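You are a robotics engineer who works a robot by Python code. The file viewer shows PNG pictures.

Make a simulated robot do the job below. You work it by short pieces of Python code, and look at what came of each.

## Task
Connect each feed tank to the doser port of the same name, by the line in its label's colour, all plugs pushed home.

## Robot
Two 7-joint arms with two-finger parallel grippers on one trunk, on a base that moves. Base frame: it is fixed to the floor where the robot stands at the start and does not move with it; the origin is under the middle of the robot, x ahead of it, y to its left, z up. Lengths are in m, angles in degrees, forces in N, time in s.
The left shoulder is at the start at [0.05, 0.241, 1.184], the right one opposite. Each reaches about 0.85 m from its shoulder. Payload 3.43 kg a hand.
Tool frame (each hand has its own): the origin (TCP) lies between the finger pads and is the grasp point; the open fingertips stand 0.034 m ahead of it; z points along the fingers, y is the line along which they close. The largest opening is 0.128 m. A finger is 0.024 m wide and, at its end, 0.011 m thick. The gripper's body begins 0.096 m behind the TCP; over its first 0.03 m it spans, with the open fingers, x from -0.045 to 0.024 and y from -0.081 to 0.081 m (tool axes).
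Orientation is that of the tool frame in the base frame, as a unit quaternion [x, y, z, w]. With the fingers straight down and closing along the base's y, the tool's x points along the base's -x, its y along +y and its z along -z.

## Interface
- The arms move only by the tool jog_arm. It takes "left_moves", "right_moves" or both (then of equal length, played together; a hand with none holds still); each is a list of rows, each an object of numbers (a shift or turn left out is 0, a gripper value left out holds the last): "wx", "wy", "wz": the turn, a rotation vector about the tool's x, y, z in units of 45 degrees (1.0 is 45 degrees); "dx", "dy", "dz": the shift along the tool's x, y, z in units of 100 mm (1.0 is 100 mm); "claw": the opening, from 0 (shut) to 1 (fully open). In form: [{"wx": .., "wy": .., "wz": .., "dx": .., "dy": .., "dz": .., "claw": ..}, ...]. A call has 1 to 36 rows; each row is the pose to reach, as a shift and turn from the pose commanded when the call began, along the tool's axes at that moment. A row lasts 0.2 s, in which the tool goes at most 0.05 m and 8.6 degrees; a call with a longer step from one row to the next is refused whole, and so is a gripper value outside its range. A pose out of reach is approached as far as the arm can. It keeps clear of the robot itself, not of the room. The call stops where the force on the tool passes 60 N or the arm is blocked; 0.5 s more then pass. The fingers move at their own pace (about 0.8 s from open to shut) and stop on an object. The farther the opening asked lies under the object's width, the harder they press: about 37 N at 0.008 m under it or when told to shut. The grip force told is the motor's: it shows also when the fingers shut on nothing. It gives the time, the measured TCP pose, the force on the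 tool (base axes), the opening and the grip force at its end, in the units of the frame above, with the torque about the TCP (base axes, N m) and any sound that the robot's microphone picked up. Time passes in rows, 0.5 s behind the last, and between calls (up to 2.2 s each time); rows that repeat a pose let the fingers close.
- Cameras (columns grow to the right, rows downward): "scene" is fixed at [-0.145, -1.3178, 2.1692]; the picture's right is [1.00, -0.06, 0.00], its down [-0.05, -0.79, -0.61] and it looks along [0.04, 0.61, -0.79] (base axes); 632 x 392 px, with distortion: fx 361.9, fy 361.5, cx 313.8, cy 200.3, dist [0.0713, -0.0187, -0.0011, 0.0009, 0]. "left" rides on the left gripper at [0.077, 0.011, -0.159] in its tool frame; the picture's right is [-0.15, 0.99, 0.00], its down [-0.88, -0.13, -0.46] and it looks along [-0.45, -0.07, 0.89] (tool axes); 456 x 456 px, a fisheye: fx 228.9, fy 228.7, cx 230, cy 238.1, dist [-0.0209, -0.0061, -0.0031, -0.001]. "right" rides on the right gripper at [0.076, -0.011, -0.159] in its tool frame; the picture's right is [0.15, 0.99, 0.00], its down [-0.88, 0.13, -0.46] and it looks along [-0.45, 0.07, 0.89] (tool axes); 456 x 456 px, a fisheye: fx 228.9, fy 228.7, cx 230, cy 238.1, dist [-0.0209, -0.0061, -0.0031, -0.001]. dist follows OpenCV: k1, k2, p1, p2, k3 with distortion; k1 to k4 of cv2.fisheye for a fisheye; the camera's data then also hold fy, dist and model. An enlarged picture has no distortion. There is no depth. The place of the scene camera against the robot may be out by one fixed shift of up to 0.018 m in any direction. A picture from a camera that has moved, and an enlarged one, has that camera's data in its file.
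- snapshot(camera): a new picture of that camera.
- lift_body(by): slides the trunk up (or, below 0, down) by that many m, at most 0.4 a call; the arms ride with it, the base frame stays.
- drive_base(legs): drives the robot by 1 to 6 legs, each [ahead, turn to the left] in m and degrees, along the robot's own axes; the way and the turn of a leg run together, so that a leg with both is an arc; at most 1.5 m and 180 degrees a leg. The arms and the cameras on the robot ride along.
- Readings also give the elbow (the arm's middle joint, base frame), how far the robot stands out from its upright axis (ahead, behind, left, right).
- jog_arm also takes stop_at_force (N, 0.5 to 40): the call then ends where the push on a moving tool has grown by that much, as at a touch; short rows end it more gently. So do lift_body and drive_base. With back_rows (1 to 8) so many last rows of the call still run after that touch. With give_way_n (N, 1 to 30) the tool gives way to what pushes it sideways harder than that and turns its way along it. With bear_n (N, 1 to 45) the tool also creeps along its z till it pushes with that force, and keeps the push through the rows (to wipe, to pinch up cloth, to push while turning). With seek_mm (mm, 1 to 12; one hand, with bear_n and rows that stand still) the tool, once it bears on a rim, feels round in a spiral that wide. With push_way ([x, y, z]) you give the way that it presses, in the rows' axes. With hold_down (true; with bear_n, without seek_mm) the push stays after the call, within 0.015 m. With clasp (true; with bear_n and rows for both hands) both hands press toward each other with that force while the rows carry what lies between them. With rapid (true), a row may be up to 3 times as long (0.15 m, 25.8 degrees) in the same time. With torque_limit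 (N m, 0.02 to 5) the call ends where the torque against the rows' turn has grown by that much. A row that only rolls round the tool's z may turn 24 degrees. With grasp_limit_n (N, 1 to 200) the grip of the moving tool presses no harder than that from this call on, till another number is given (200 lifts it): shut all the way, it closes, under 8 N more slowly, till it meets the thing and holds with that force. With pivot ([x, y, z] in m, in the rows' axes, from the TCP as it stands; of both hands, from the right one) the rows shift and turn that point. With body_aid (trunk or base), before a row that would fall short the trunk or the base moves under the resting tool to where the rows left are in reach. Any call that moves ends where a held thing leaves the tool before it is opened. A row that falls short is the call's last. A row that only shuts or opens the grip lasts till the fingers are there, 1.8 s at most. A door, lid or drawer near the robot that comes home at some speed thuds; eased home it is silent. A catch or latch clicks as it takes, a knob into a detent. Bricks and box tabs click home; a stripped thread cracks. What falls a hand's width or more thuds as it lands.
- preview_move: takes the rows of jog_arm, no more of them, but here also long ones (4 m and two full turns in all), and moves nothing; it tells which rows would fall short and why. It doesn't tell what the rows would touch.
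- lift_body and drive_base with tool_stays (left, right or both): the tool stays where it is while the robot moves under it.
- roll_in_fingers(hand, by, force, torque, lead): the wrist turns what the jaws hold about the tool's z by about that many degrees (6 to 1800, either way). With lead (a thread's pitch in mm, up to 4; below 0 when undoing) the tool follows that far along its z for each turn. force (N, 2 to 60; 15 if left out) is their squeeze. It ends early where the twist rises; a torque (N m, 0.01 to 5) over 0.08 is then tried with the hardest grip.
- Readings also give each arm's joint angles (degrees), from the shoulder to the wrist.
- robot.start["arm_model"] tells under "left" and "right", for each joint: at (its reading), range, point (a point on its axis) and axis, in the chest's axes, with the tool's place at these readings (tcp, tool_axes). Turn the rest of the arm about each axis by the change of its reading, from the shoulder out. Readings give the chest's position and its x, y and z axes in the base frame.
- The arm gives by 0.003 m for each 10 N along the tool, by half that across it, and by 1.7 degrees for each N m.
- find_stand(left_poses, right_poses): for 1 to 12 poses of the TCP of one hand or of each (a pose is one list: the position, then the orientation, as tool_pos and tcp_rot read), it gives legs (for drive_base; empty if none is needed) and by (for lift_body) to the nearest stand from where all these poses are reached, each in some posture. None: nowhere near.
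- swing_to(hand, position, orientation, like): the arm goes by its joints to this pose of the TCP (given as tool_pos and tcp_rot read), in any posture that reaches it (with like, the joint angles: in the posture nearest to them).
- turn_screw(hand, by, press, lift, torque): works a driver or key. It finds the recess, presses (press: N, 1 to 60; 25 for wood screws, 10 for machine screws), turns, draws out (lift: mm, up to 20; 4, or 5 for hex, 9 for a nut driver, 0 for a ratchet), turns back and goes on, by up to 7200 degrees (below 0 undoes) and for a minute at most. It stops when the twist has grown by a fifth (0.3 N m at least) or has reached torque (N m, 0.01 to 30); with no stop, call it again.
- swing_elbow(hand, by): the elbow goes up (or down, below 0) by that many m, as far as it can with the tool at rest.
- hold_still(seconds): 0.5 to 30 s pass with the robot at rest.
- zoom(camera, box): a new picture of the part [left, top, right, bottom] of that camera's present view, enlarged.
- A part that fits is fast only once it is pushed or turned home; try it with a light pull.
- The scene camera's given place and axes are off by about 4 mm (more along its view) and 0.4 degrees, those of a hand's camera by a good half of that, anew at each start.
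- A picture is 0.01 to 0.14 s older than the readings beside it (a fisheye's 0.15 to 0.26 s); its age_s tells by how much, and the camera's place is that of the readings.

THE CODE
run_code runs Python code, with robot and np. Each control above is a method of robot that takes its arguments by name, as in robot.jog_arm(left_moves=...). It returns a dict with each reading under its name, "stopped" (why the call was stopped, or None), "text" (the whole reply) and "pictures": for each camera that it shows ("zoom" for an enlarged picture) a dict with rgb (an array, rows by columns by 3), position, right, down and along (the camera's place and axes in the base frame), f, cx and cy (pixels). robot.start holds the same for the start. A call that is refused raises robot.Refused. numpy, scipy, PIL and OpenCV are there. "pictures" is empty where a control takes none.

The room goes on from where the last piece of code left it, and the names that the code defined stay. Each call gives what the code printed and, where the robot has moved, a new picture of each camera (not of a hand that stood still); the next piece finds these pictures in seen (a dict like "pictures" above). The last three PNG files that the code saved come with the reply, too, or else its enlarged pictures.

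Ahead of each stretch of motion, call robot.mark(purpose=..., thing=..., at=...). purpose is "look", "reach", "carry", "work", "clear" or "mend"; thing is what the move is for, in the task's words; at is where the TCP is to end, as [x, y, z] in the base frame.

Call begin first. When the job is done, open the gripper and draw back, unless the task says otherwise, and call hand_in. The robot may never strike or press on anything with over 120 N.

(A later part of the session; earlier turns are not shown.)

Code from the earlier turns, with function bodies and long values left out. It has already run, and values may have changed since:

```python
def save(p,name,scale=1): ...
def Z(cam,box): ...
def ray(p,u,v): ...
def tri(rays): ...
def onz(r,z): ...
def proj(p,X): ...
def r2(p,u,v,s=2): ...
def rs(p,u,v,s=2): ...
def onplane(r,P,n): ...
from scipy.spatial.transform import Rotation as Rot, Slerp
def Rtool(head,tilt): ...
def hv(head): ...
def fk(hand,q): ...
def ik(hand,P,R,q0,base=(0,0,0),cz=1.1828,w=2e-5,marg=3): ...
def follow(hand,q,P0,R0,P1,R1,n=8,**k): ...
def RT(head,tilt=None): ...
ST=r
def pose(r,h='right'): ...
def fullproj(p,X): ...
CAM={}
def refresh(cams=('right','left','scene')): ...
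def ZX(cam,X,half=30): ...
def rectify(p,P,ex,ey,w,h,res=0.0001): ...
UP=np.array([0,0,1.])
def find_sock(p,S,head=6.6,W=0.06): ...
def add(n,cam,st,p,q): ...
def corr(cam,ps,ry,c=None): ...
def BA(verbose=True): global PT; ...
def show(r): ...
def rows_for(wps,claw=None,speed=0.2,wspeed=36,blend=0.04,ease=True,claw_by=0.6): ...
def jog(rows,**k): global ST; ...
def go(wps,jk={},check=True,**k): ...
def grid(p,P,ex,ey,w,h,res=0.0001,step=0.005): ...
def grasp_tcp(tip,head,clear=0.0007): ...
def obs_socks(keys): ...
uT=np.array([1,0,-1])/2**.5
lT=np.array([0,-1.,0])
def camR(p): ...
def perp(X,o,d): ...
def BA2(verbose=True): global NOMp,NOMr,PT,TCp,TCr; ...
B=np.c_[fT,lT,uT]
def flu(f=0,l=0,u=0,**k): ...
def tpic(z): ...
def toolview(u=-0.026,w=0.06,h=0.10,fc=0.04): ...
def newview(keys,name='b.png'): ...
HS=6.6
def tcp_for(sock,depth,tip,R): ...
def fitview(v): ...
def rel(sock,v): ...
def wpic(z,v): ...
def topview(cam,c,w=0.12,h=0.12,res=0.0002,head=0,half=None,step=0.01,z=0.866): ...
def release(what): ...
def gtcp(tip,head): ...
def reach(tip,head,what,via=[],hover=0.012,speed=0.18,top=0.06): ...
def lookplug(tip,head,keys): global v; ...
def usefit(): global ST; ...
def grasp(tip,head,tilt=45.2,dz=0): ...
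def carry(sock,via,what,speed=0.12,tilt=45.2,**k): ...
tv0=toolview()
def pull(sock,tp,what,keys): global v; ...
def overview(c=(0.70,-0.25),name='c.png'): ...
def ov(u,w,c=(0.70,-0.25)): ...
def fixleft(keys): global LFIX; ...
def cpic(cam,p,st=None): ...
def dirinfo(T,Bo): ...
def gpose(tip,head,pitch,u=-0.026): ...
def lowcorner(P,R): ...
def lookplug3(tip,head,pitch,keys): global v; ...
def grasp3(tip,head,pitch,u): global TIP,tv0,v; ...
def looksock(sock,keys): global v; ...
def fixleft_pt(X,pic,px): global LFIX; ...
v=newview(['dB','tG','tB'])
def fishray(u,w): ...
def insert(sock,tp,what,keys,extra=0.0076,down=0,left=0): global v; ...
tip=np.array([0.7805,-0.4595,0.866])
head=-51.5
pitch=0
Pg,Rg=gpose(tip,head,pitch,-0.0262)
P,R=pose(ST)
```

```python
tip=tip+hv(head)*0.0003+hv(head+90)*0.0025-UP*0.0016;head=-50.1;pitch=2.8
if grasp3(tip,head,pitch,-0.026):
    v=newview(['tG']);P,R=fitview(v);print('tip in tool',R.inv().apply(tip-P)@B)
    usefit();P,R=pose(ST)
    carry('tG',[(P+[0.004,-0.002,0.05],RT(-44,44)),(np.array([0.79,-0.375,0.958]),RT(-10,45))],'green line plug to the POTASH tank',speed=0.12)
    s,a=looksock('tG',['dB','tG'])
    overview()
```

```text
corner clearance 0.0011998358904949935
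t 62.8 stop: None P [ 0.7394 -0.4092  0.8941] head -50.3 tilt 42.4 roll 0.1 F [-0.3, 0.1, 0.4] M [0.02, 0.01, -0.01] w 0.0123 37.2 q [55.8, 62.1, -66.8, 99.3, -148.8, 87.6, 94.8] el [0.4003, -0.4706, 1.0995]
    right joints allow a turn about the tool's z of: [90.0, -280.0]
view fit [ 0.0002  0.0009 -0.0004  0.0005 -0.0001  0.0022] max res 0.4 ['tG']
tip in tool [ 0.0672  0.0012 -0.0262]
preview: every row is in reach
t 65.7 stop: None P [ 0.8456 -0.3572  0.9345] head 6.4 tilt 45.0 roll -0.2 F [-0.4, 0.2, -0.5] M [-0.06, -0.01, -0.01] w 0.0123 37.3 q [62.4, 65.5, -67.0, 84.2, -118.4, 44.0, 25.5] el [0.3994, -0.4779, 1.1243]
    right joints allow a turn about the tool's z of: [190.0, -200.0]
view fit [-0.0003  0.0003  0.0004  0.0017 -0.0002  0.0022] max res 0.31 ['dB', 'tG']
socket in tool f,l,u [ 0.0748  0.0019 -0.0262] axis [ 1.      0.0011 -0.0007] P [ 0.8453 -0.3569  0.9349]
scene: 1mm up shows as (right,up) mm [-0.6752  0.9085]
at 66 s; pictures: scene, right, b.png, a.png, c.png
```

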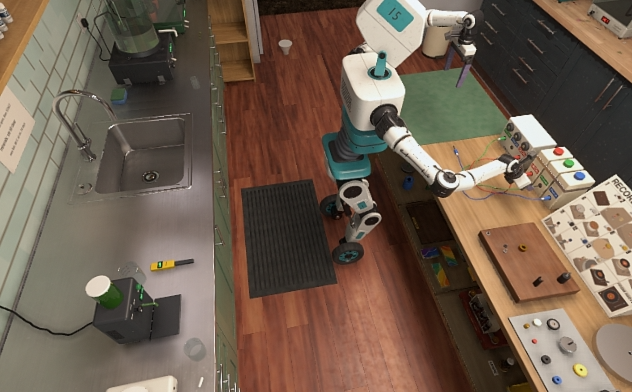

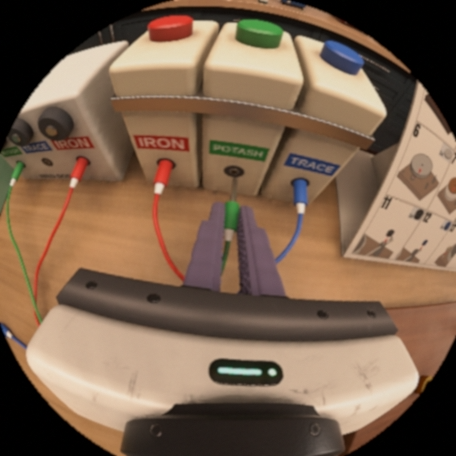

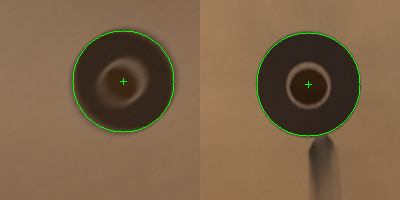

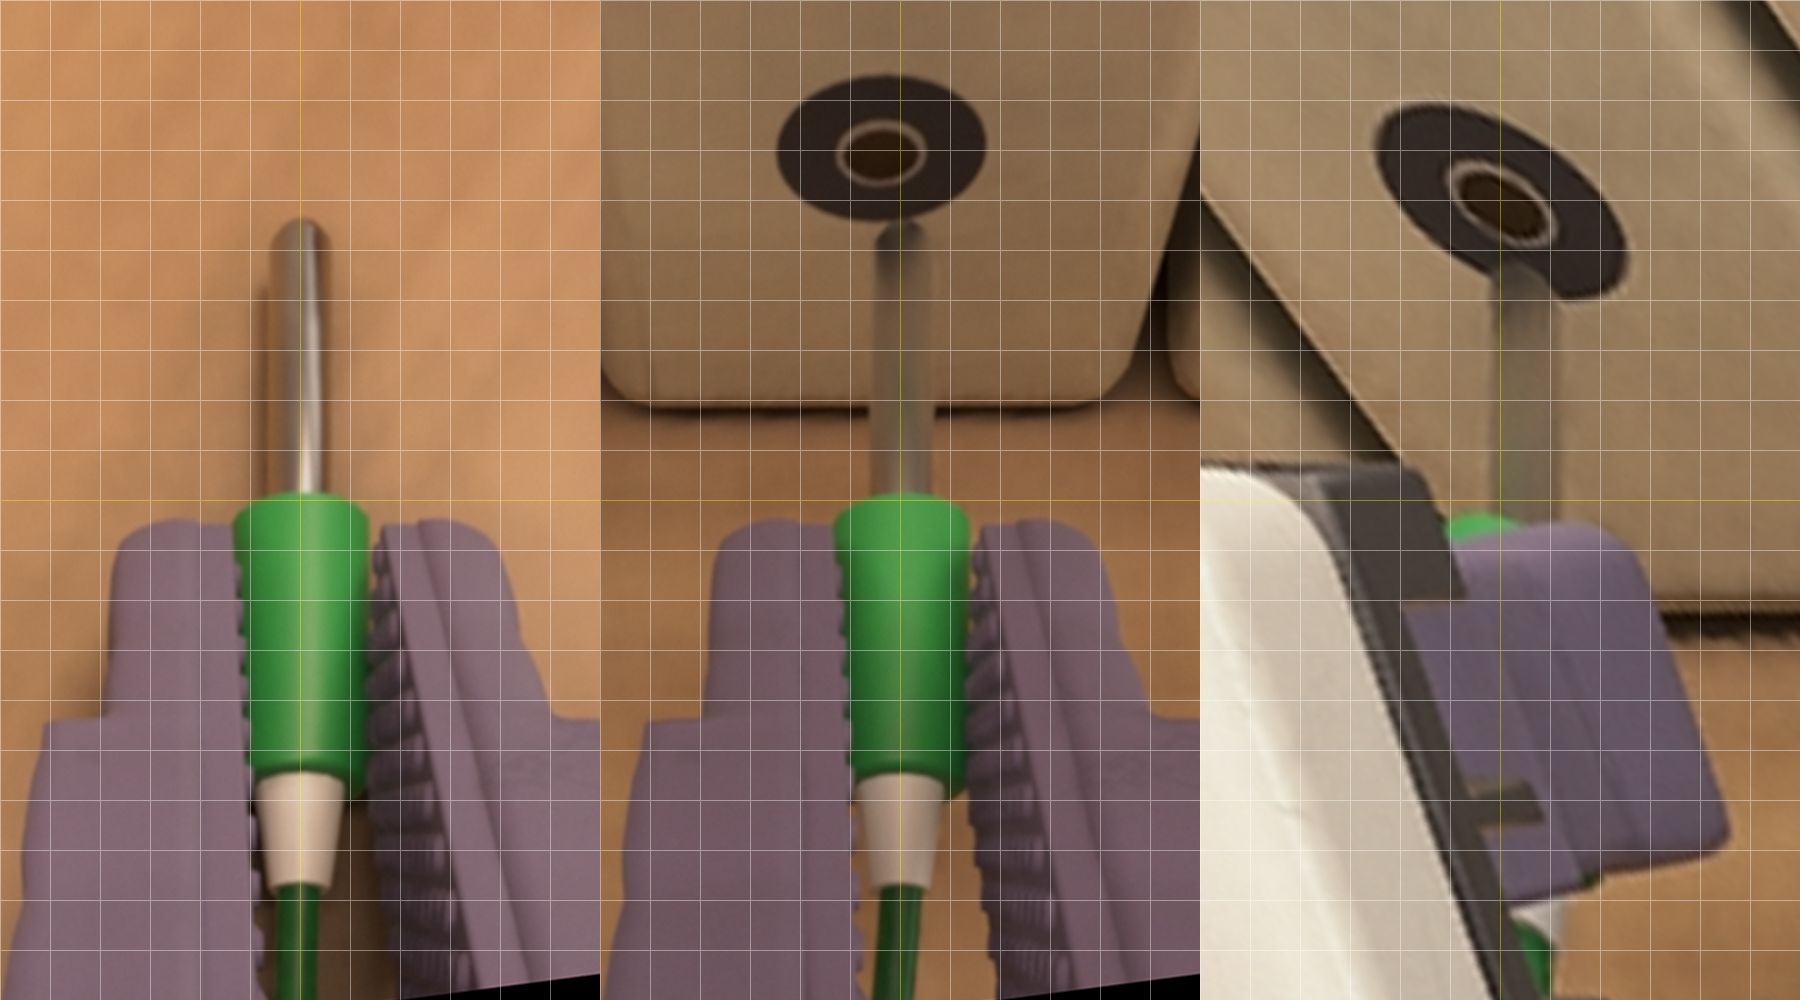

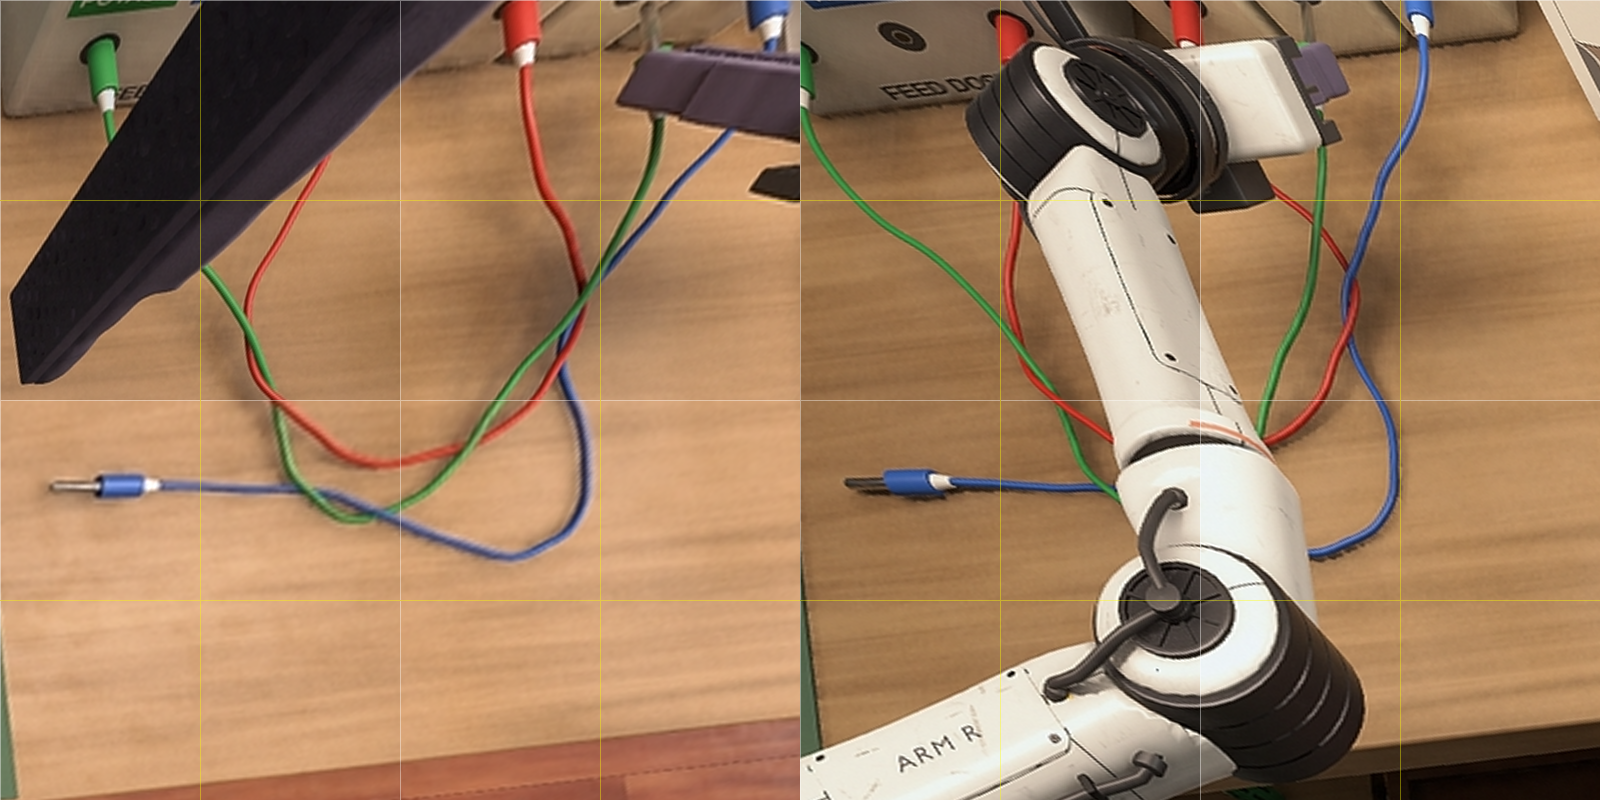

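```python
def pull(sock,tp,what,keys):
    global v
    F=-np.array(ST['right_force'])@hv(HS);b=(F+4.8)*0.00043
    robot.mark(purpose='work',thing='light pull: '+what,at=[float(x) for x in ST['right_tool_pos']])
    jog([flu(f) for f in (-b*0.6,-b,-b,-b)])
    v=newview(keys);fitview(v);s1,_=rel(sock,v);print('DEPTH after pull',tp[0]-s1[0])
fitview0=fitview
def fitview(v):
    if not v['obs']: v['fit']=v['tp'];print('no sockets seen');return v['fit']
    return fitview0(v)
insert('tG',[0.068,-0.0002,-0.0263],'green plug in the POTASH tank',['dB'])
overview()
```

```text
socket in tool f,l,u [ 0.0748  0.0019 -0.0262] axis [ 1.      0.0011 -0.0007] P [ 0.8453 -0.3569  0.9349]
t 68.4 stop: None P [ 0.8826 -0.3506  0.9361] head 6.3 tilt 44.3 roll -0.2 F [-20.0, -1.1, 5.1] M [-0.02, 0.28, -0.02] w 0.0123 37.0 q [65.6, 57.1, -66.6, 72.2, -115.9, 45.9, 18.8] el [0.4333, -0.4512, 1.1145]
    right joints allow a turn about the tool's z of: [160.0, -190.0]
    heard: snap
view fit [-0.0001 -0.0001 -0.0003 -0.0006 -0.0002  0.0012] max res 0.1 ['dB']
socket in tool f,l,u [ 0.0376  0.0002 -0.0265] axis [0.9999 0.0047 0.0129] P [ 0.8825 -0.3507  0.9358]
DEPTH 0.03039008922427862
t 69.3 stop: None P [ 0.8823 -0.3502  0.9343] head 6.2 tilt 45.0 roll -0.3 F [2.1, -1.4, -0.9] M [-0.06, 0.06, -0.04] w 0.0123 37.0 q [65.0, 58.1, -66.4, 73.9, -117.0, 45.0, 20.3] el [0.4305, -0.455, 1.1146]
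    right joints allow a turn about the tool's z of: [160.0, -200.0]
view fit [-0.0001 -0.0002  0.0005 -0.0028 -0.0002  0.0005] max res 0.15 ['dB']
socket in tool f,l,u [ 0.0375 -0.     -0.026 ] axis [ 1.      0.0064 -0.0004] P [ 0.8822 -0.3504  0.9348]
DEPTH after pull 0.03053382627622201
at 69 s; pictures: scene, right, b.png, a.png, c.png
```

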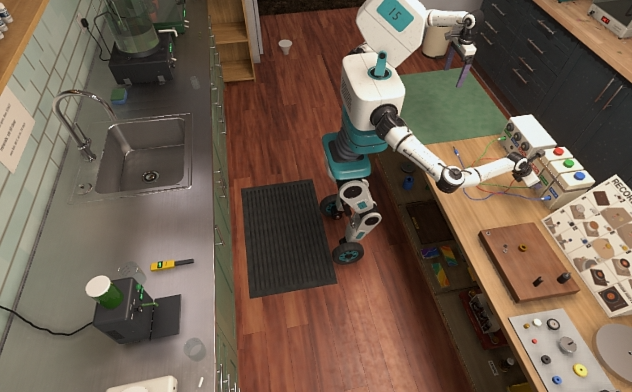

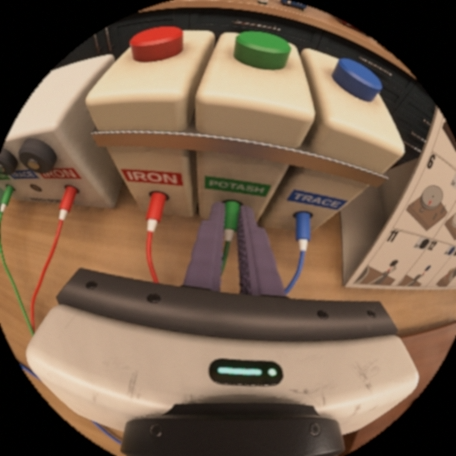

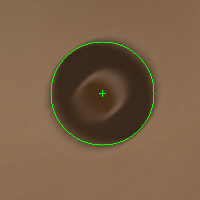

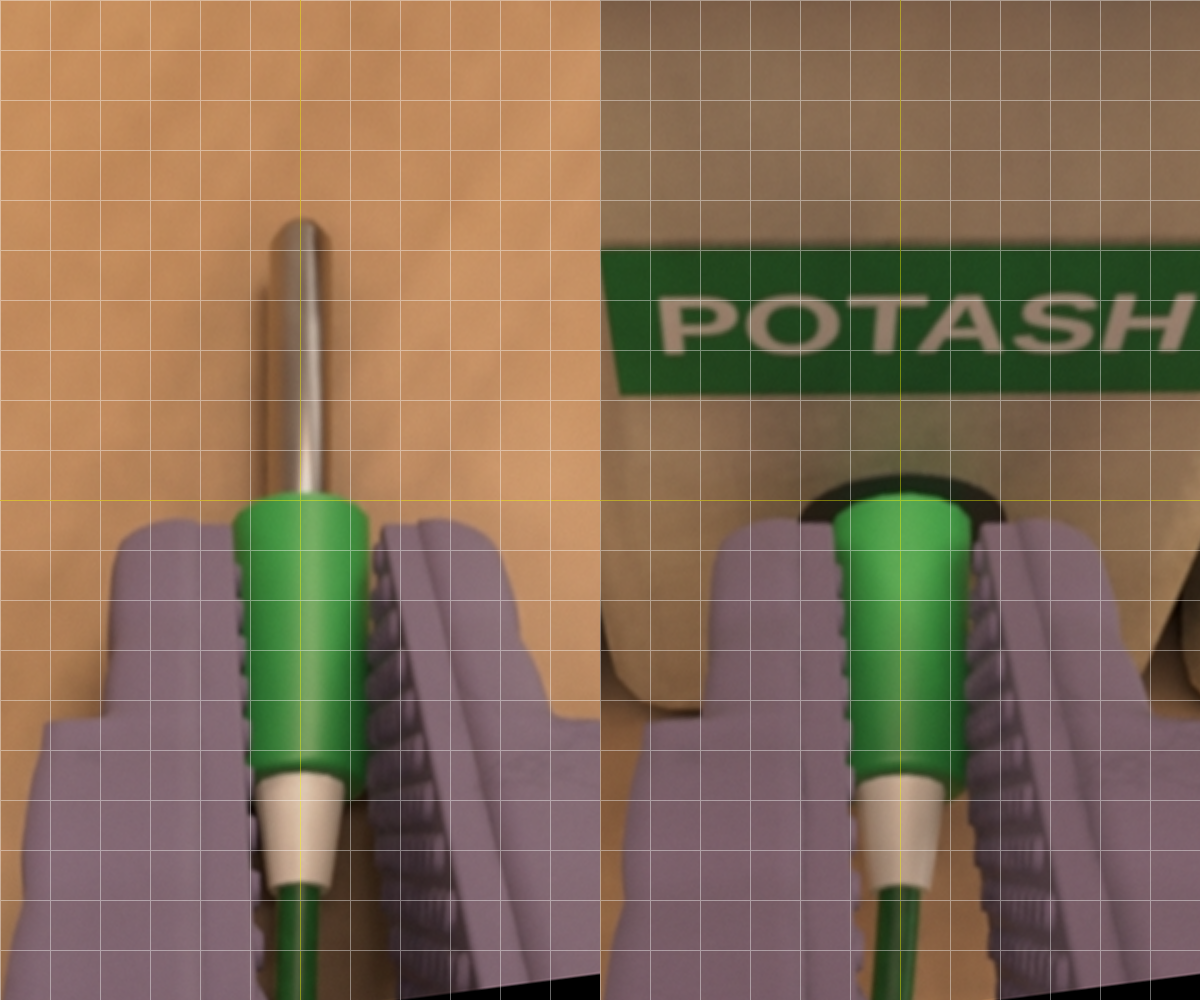

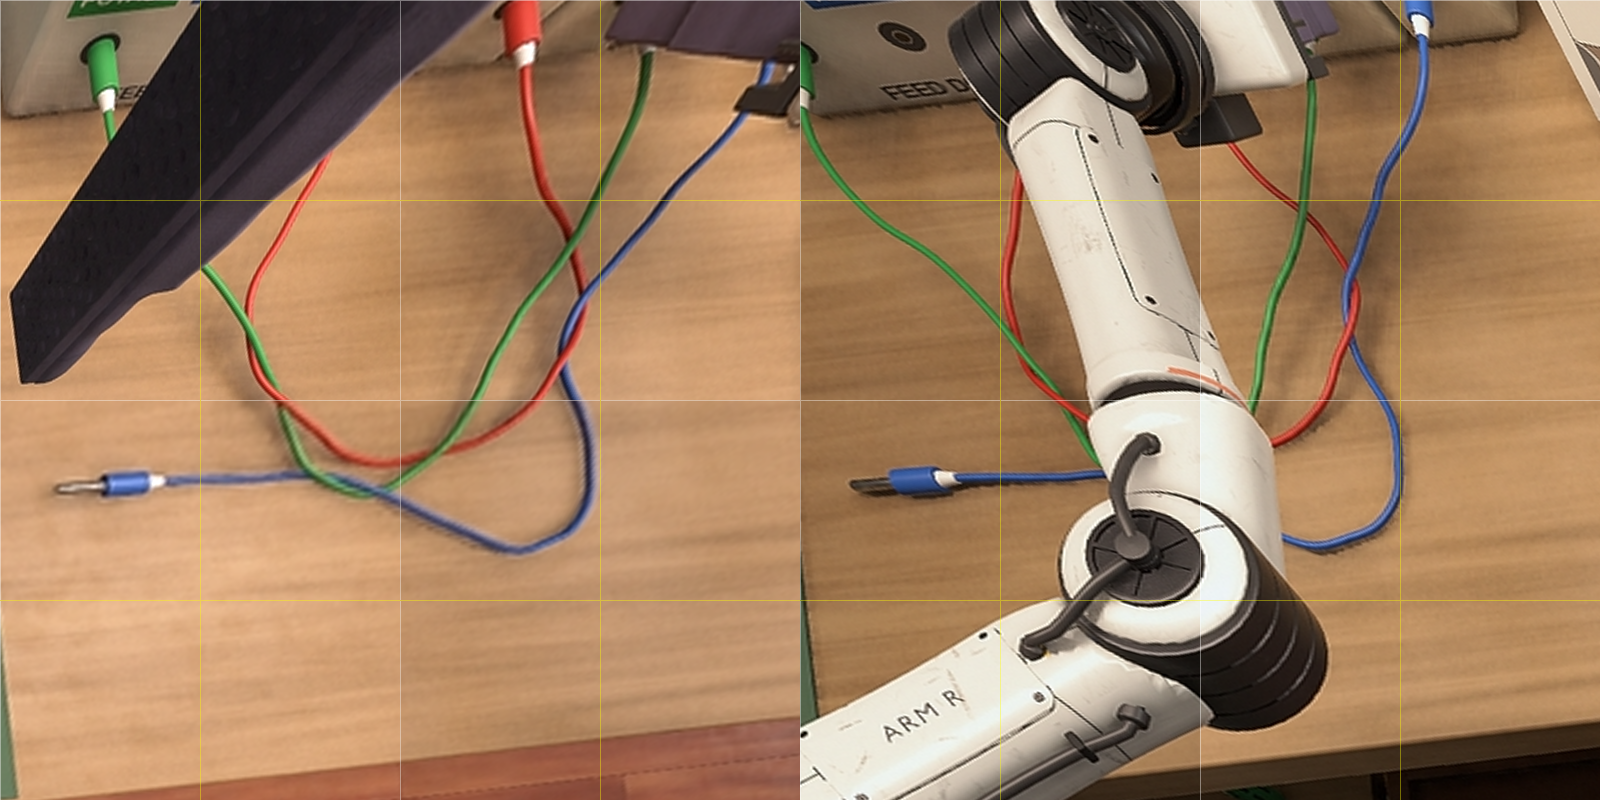

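```python
tip=np.array([0.6455,-0.034,0.866]);head=94;pitch=0
Pg,Rg=gpose(tip,head,pitch,-0.0262);print(Pg,lowcorner(Pg,Rg))
release('green plug in the POTASH tank')
P,R=pose(ST);robot.mark(purpose='reach',thing='blue line, plug for the TRACE doser port',at=Pg.tolist())
go([(P-hv(HS)*0.04+UP*0.055,RT(9,45)),(Pg+UP*0.07,Rg),(Pg+UP*0.014,None)],speed=0.19,blend=0.025,wspeed=40)
lookplug3(tip,head,pitch,['dB'])
```

```text
[ 0.6502 -0.1006  0.892 ] 0.0004946019540381652
t 70.1 stop: None P [ 0.8817 -0.3493  0.9357] head 6.8 tilt 45.0 roll -0.2 F [0.9, -0.4, 0.0] M [0.02, 0.0, -0.04] w 0.0343 0.2 q [64.9, 58.2, -66.4, 73.9, -116.4, 44.8, 19.4] el [0.4297, -0.4576, 1.1156]
    right joints allow a turn about the tool's z of: [160.0, -200.0]
preview: every row is in reach
t 73.7 stop: None P [ 0.6513 -0.1008  0.9028] head 94.0 tilt 45.4 roll 0.0 F [0.0, -0.2, 0.1] M [0.02, 0.04, -0.03] w 0.0343 0.0 q [55.7, 55.7, -63.7, 93.4, -69.2, 63.4, -63.6] el [0.4225, -0.4478, 1.0863]
    right joints allow a turn about the tool's z of: [240.0, -110.0]
view fit [ 0.0016  0.001   0.0027  0.0006 -0.0066  0.0007] max res 1.06 ['dB']
right 1mm up shows as (right,up) mm [0.0503 0.4675]
scene 1mm up shows as (right,up) mm [0.6775 0.9246]
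left 1mm up shows as (right,up) mm [ 0.2186 -0.4775]
at 74 s; pictures: scene, right, b.png, a.png
```

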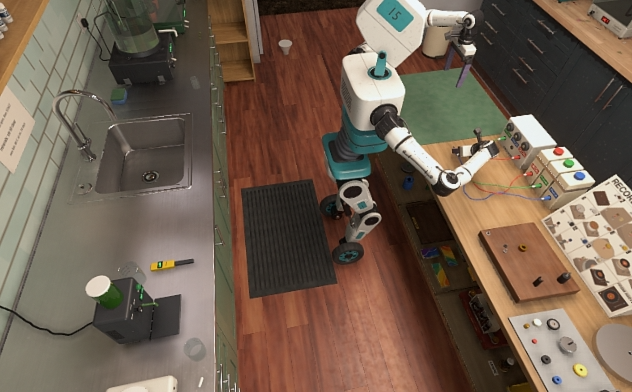

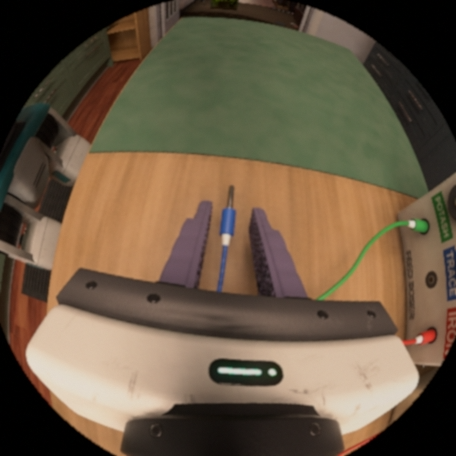

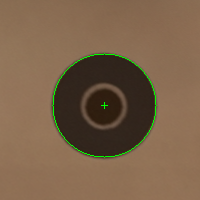

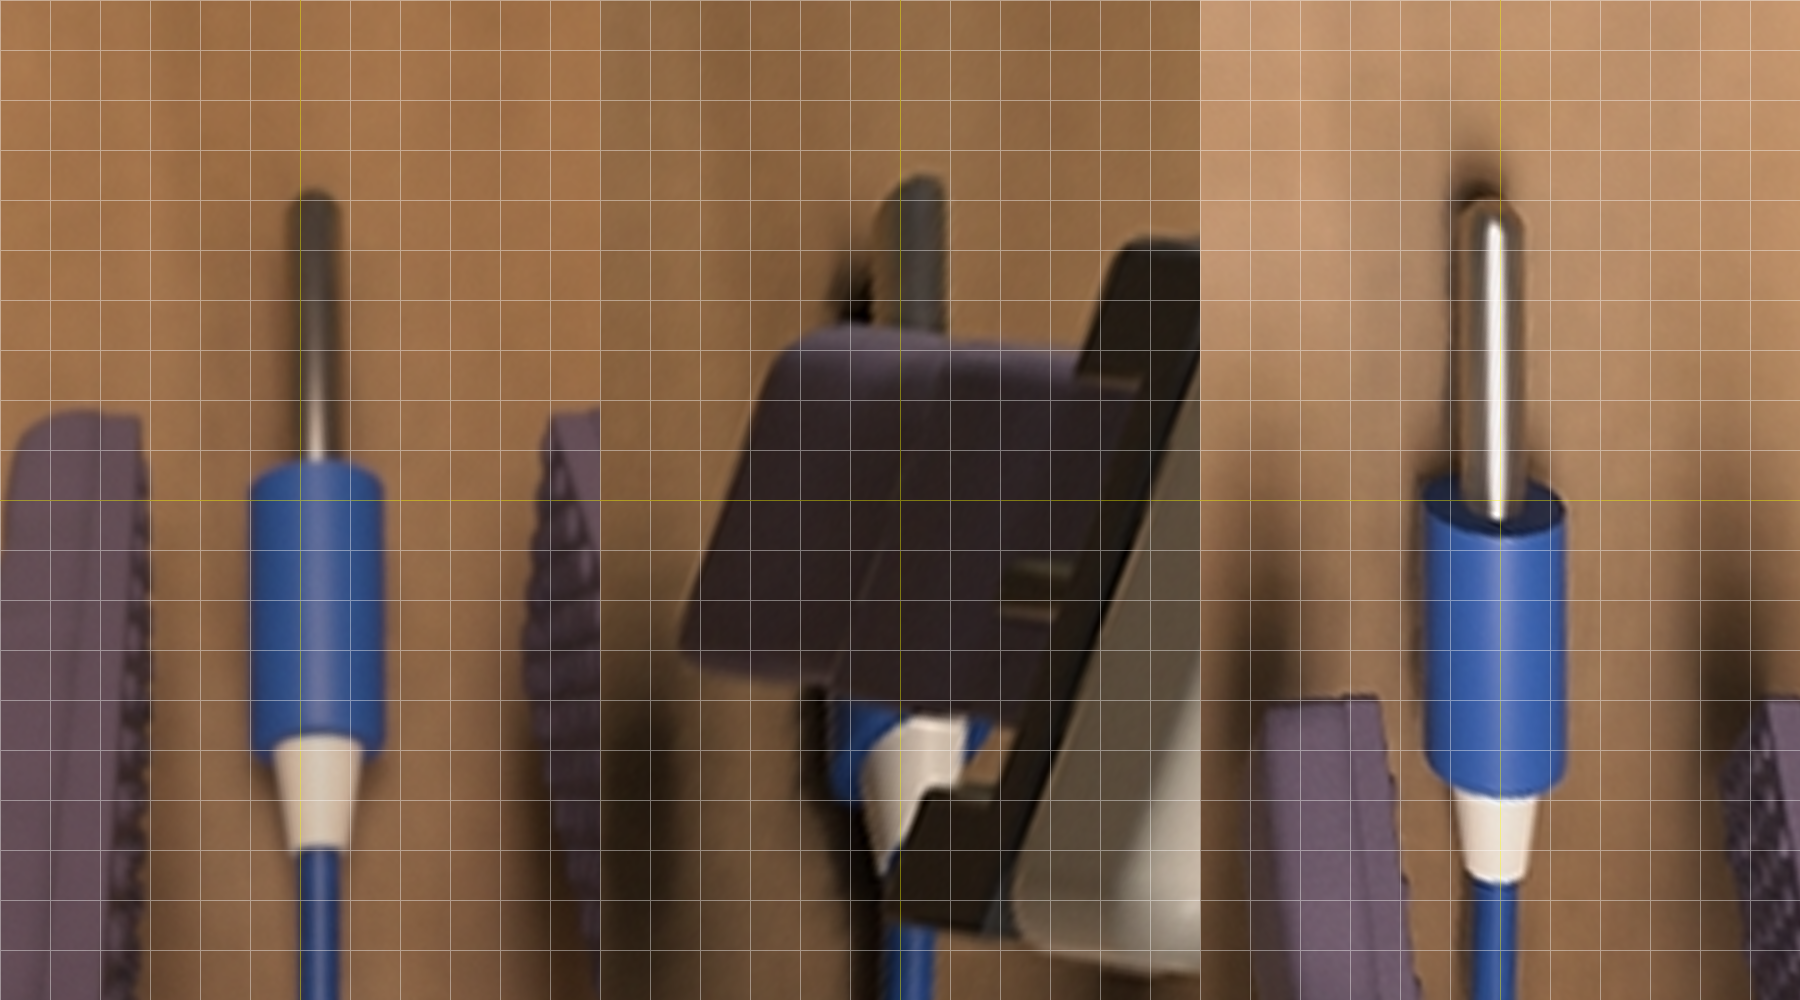

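```python
tip=tip+hv(head)*0.001-hv(head+90)*0.0014-UP*0.0005;head=94.4;pitch=1.2
if grasp3(tip,head,pitch,-0.0263):
    v=newview(['dB']);P,R=fitview(v);print('tip in tool',R.inv().apply(tip-P)@B)
    usefit();P,R=pose(ST)
    carry('dB',[(P+[0.008,0,0.045],RT(85,44.5)),(np.array([0.745,-0.112,0.953]),RT(35,45))],'blue line plug to the TRACE doser port',speed=0.12)
    s,a=looksock('dB',['dB'])
    overview()
```

```text
corner clearance 0.0011666162349578402
t 75.0 stop: None P [ 0.6508 -0.0992  0.8935] head 94.0 tilt 43.5 roll -0.2 F [1.4, 0.4, 1.3] M [0.03, -0.04, 0.04] w 0.0124 36.6 q [55.8, 55.1, -64.7, 93.4, -71.2, 63.2, -62.4] el [0.4253, -0.4459, 1.0842]
    right joints allow a turn about the tool's z of: [240.0, -110.0]
view fit [-0.0008 -0.0001 -0.0006  0.0013  0.0008 -0.0002] max res 0.28 ['dB']
tip in tool [ 0.0671 -0.0015 -0.0257]
preview: every row is in reach
t 78.6 stop: None P [ 0.8186 -0.1145  0.9334] head 6.5 tilt 45.0 roll -0.2 F [-0.2, 0.4, 0.0] M [-0.02, 0.02, 0.05] w 0.0124 37.1 q [63.1, 39.7, -68.3, 95.9, -146.6, 68.5, 57.4] el [0.4814, -0.3798, 1.078]
    right joints allow a turn about the tool's z of: [140.0, -270.0]
view fit [-0.0022  0.0005 -0.0012 -0.0001  0.0039  0.0008] max res 1.14 ['dB']
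socket in tool f,l,u [ 0.0758 -0.0003 -0.023 ] axis [1.     0.0006 0.0036] P [ 0.8164 -0.114   0.9322]
scene: 1mm up shows as (right,up) mm [-0.868   0.9086]
at 79 s; pictures: scene, right, b.png, a.png, c.png
```

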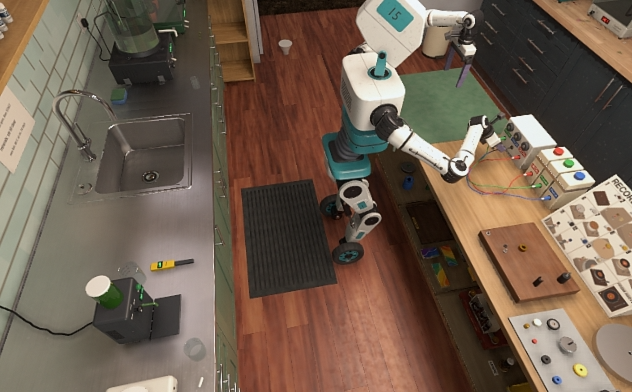

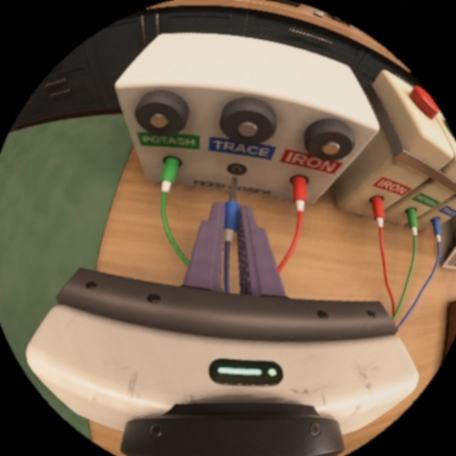

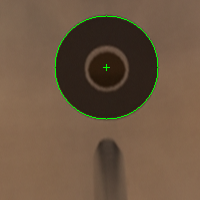

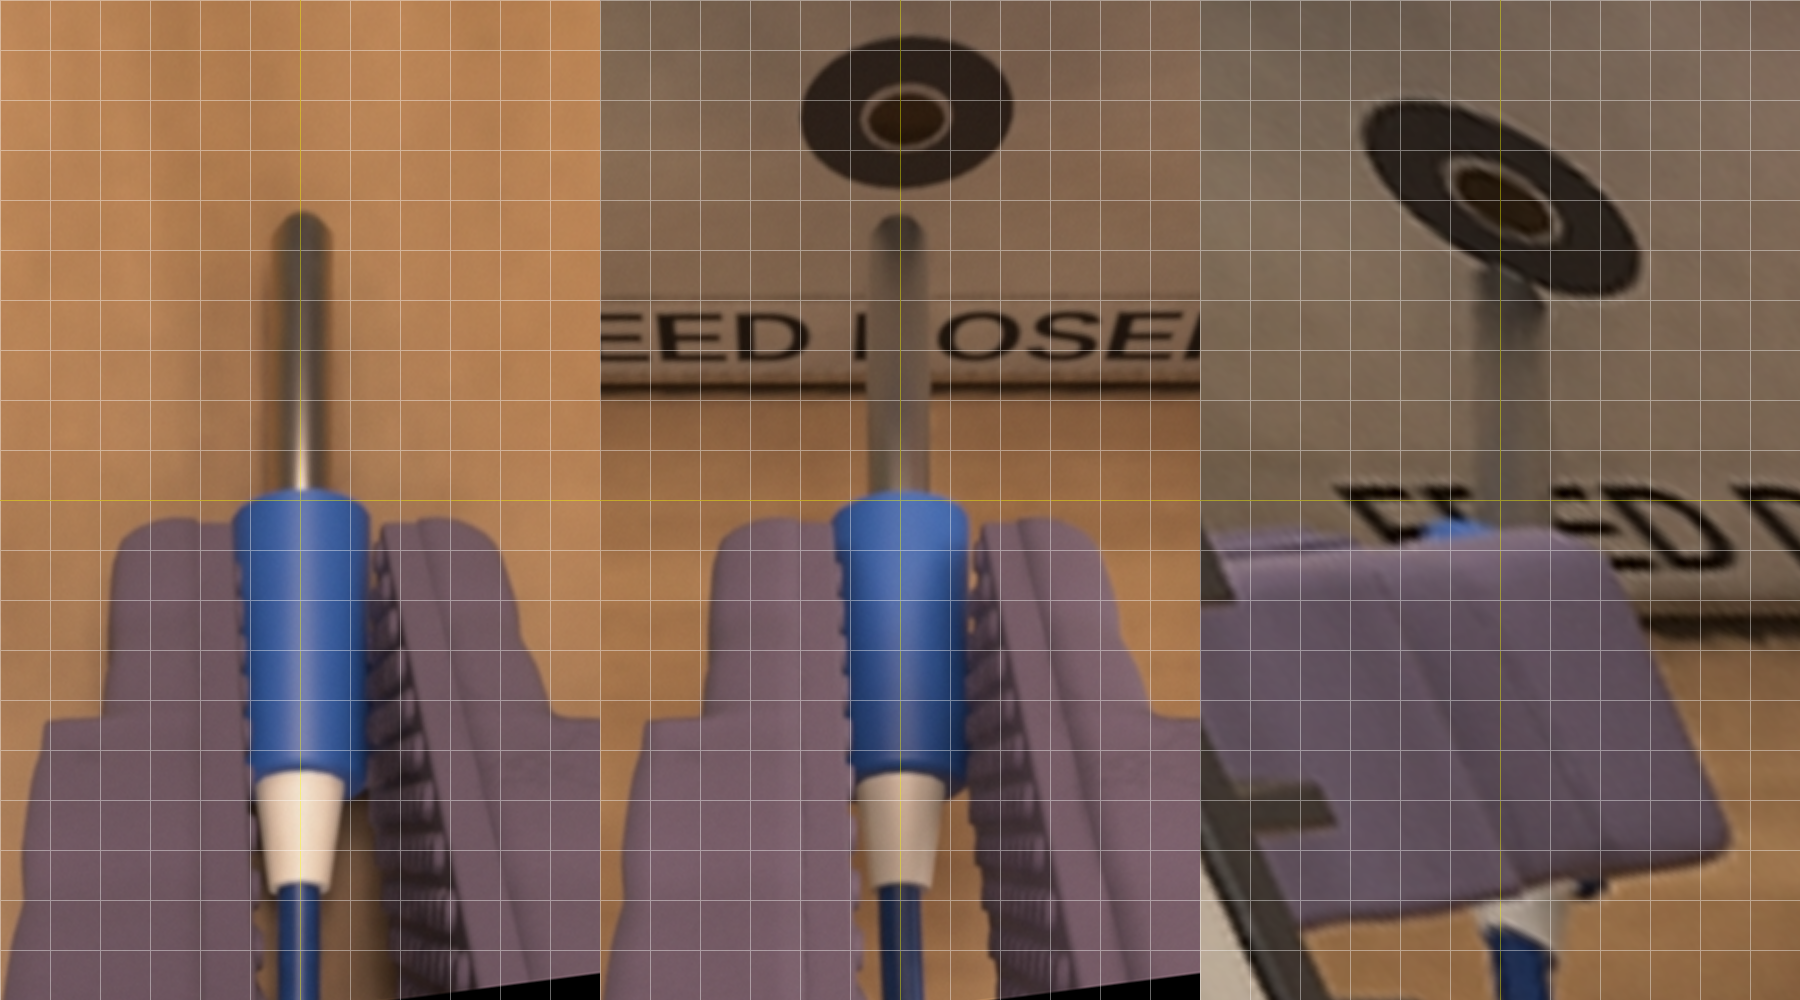

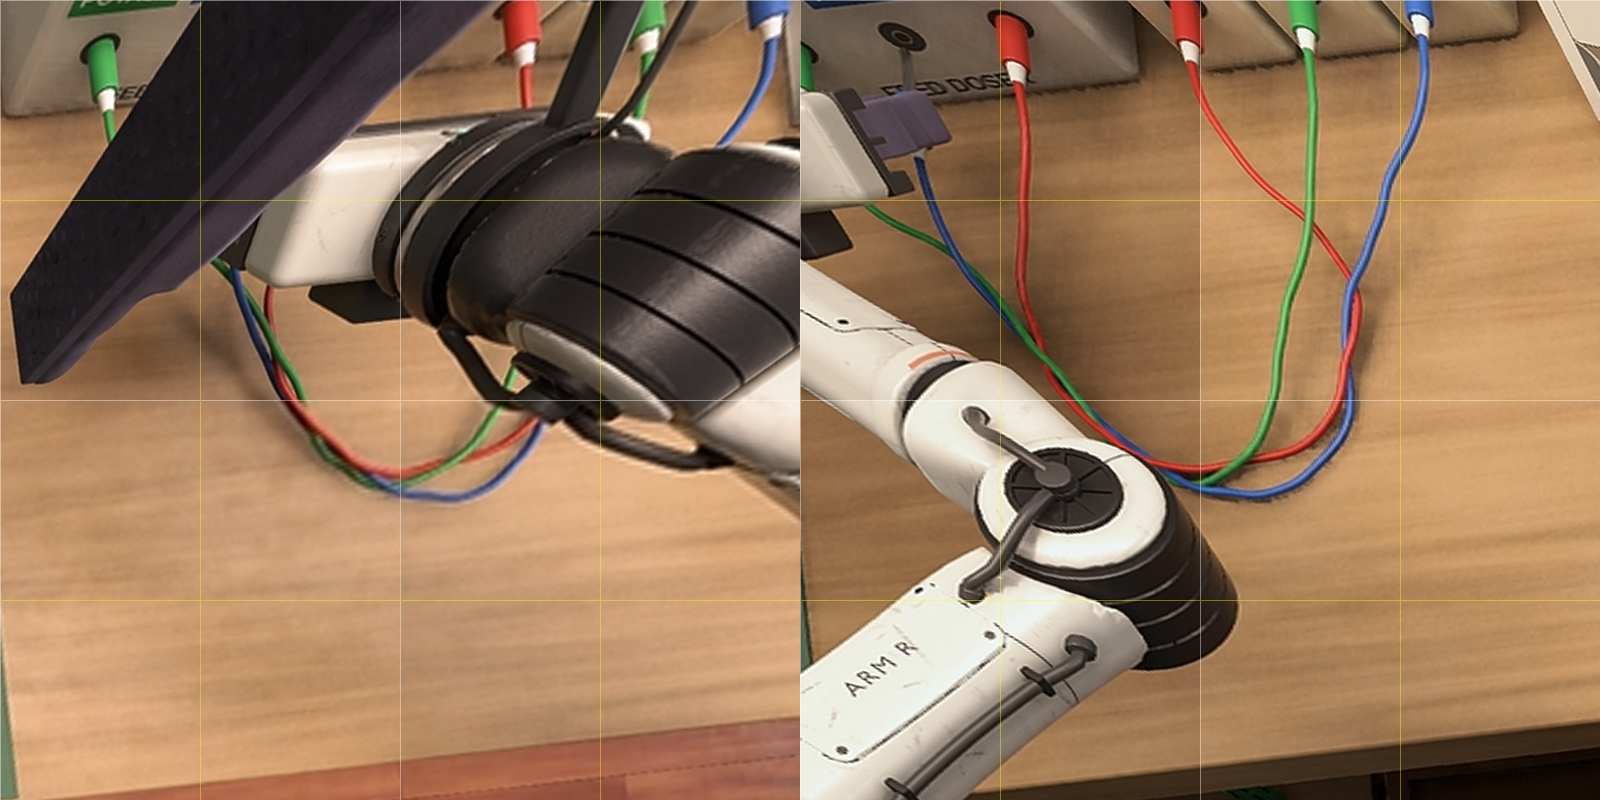

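```python
s,a=looksock('dB',['dB']);print(CAM['right']['age_s'],CAM['scene']['age_s'])
```

```text
view fit [-0.0022  0.0005 -0.0012 -0.0001  0.0039  0.0008] max res 1.14 ['dB']
socket in tool f,l,u [ 0.0758 -0.0003 -0.023 ] axis [1.     0.0006 0.0036] P [ 0.8164 -0.114   0.9322]
scene: 1mm up shows as (right,up) mm [-0.868   0.9086]
0.215 0.106
at 79 s; pictures: b.png, a.png
```

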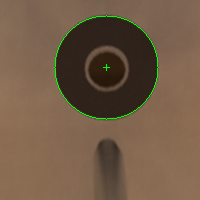

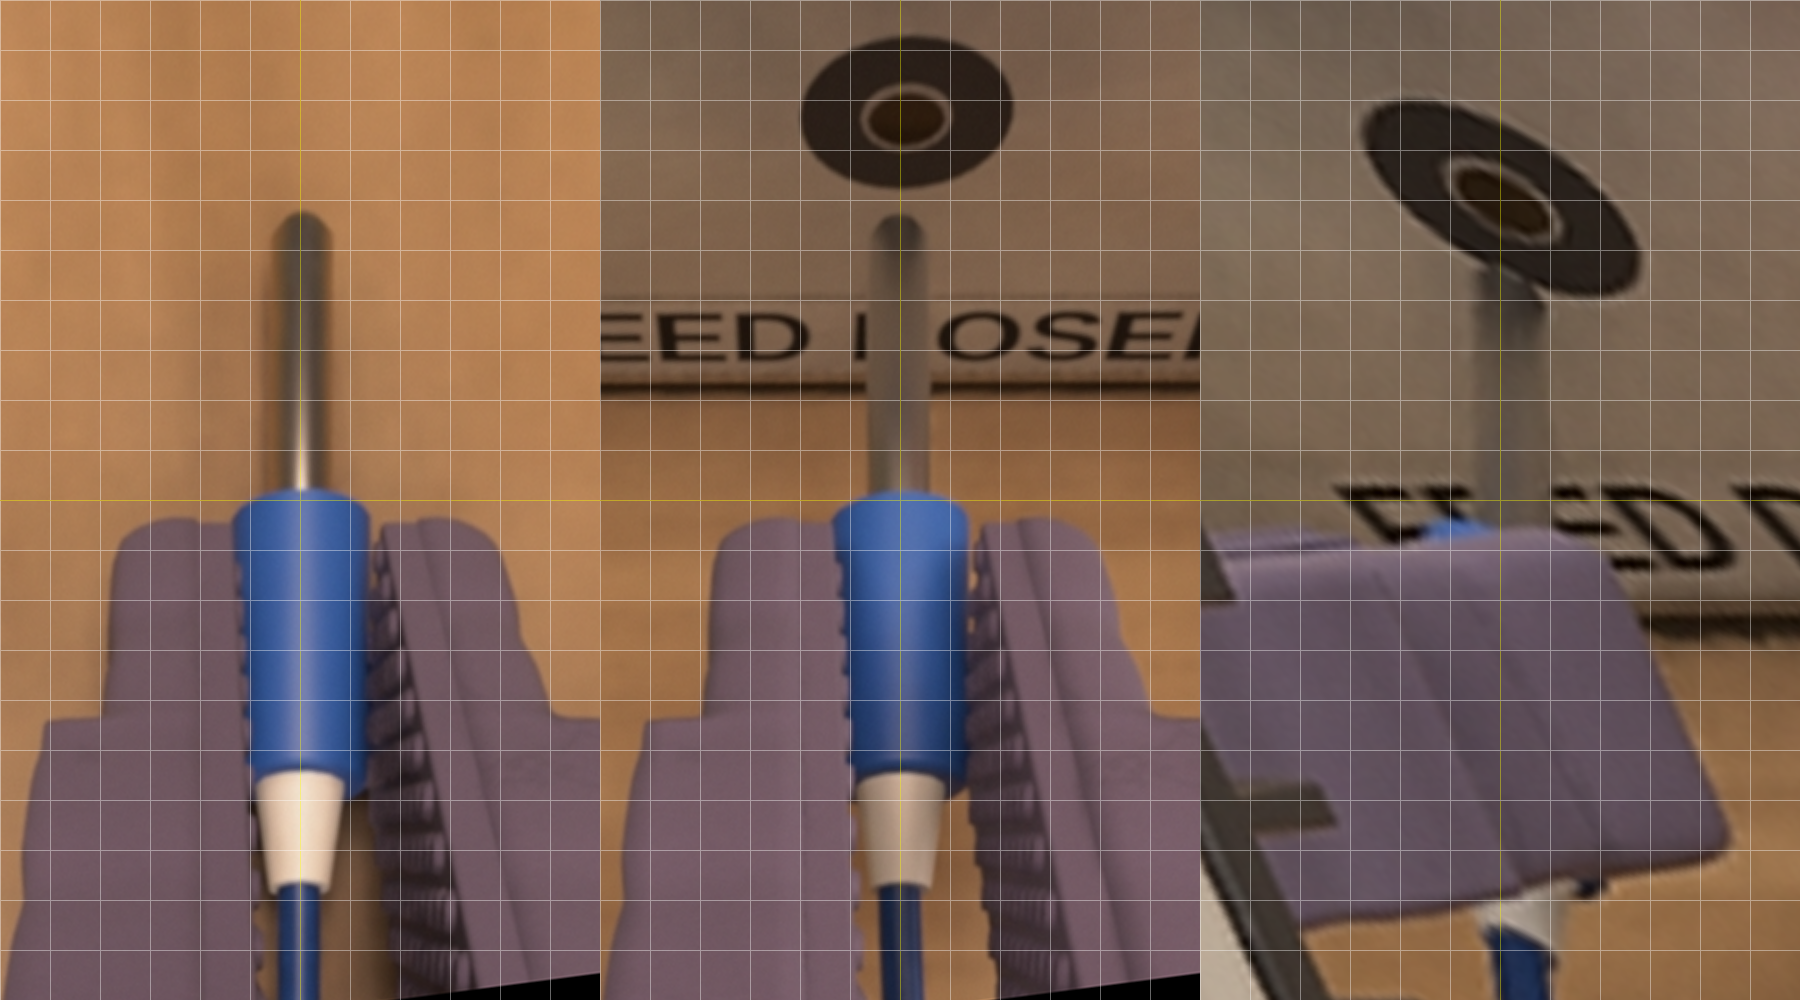

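```python
ST=robot.hold_still(seconds=0.5);show(ST)
s,a=looksock('dB',['dB'])
```

```text
t 79.1 stop: None P [ 0.8182 -0.1143  0.9332] head 6.7 tilt 45.0 roll -0.2 F [-0.1, -0.7, 0.0] M [-0.02, 0.01, 0.02] w 0.0124 37.2 q [63.1, 39.7, -68.3, 96.0, -146.7, 68.4, 57.4] el [0.479, -0.38, 1.0774]
view fit [0.     0.0011 0.0002 0.     0.     0.0004] max res 0.37 ['dB']
socket in tool f,l,u [ 0.0739 -0.0012 -0.0246] axis [ 1.     -0.0016 -0.0004] P [ 0.8182 -0.1132  0.9334]
scene: 1mm up shows as (right,up) mm [-0.868   0.9086]
at 79 s; pictures: scene, b.png, a.png
```

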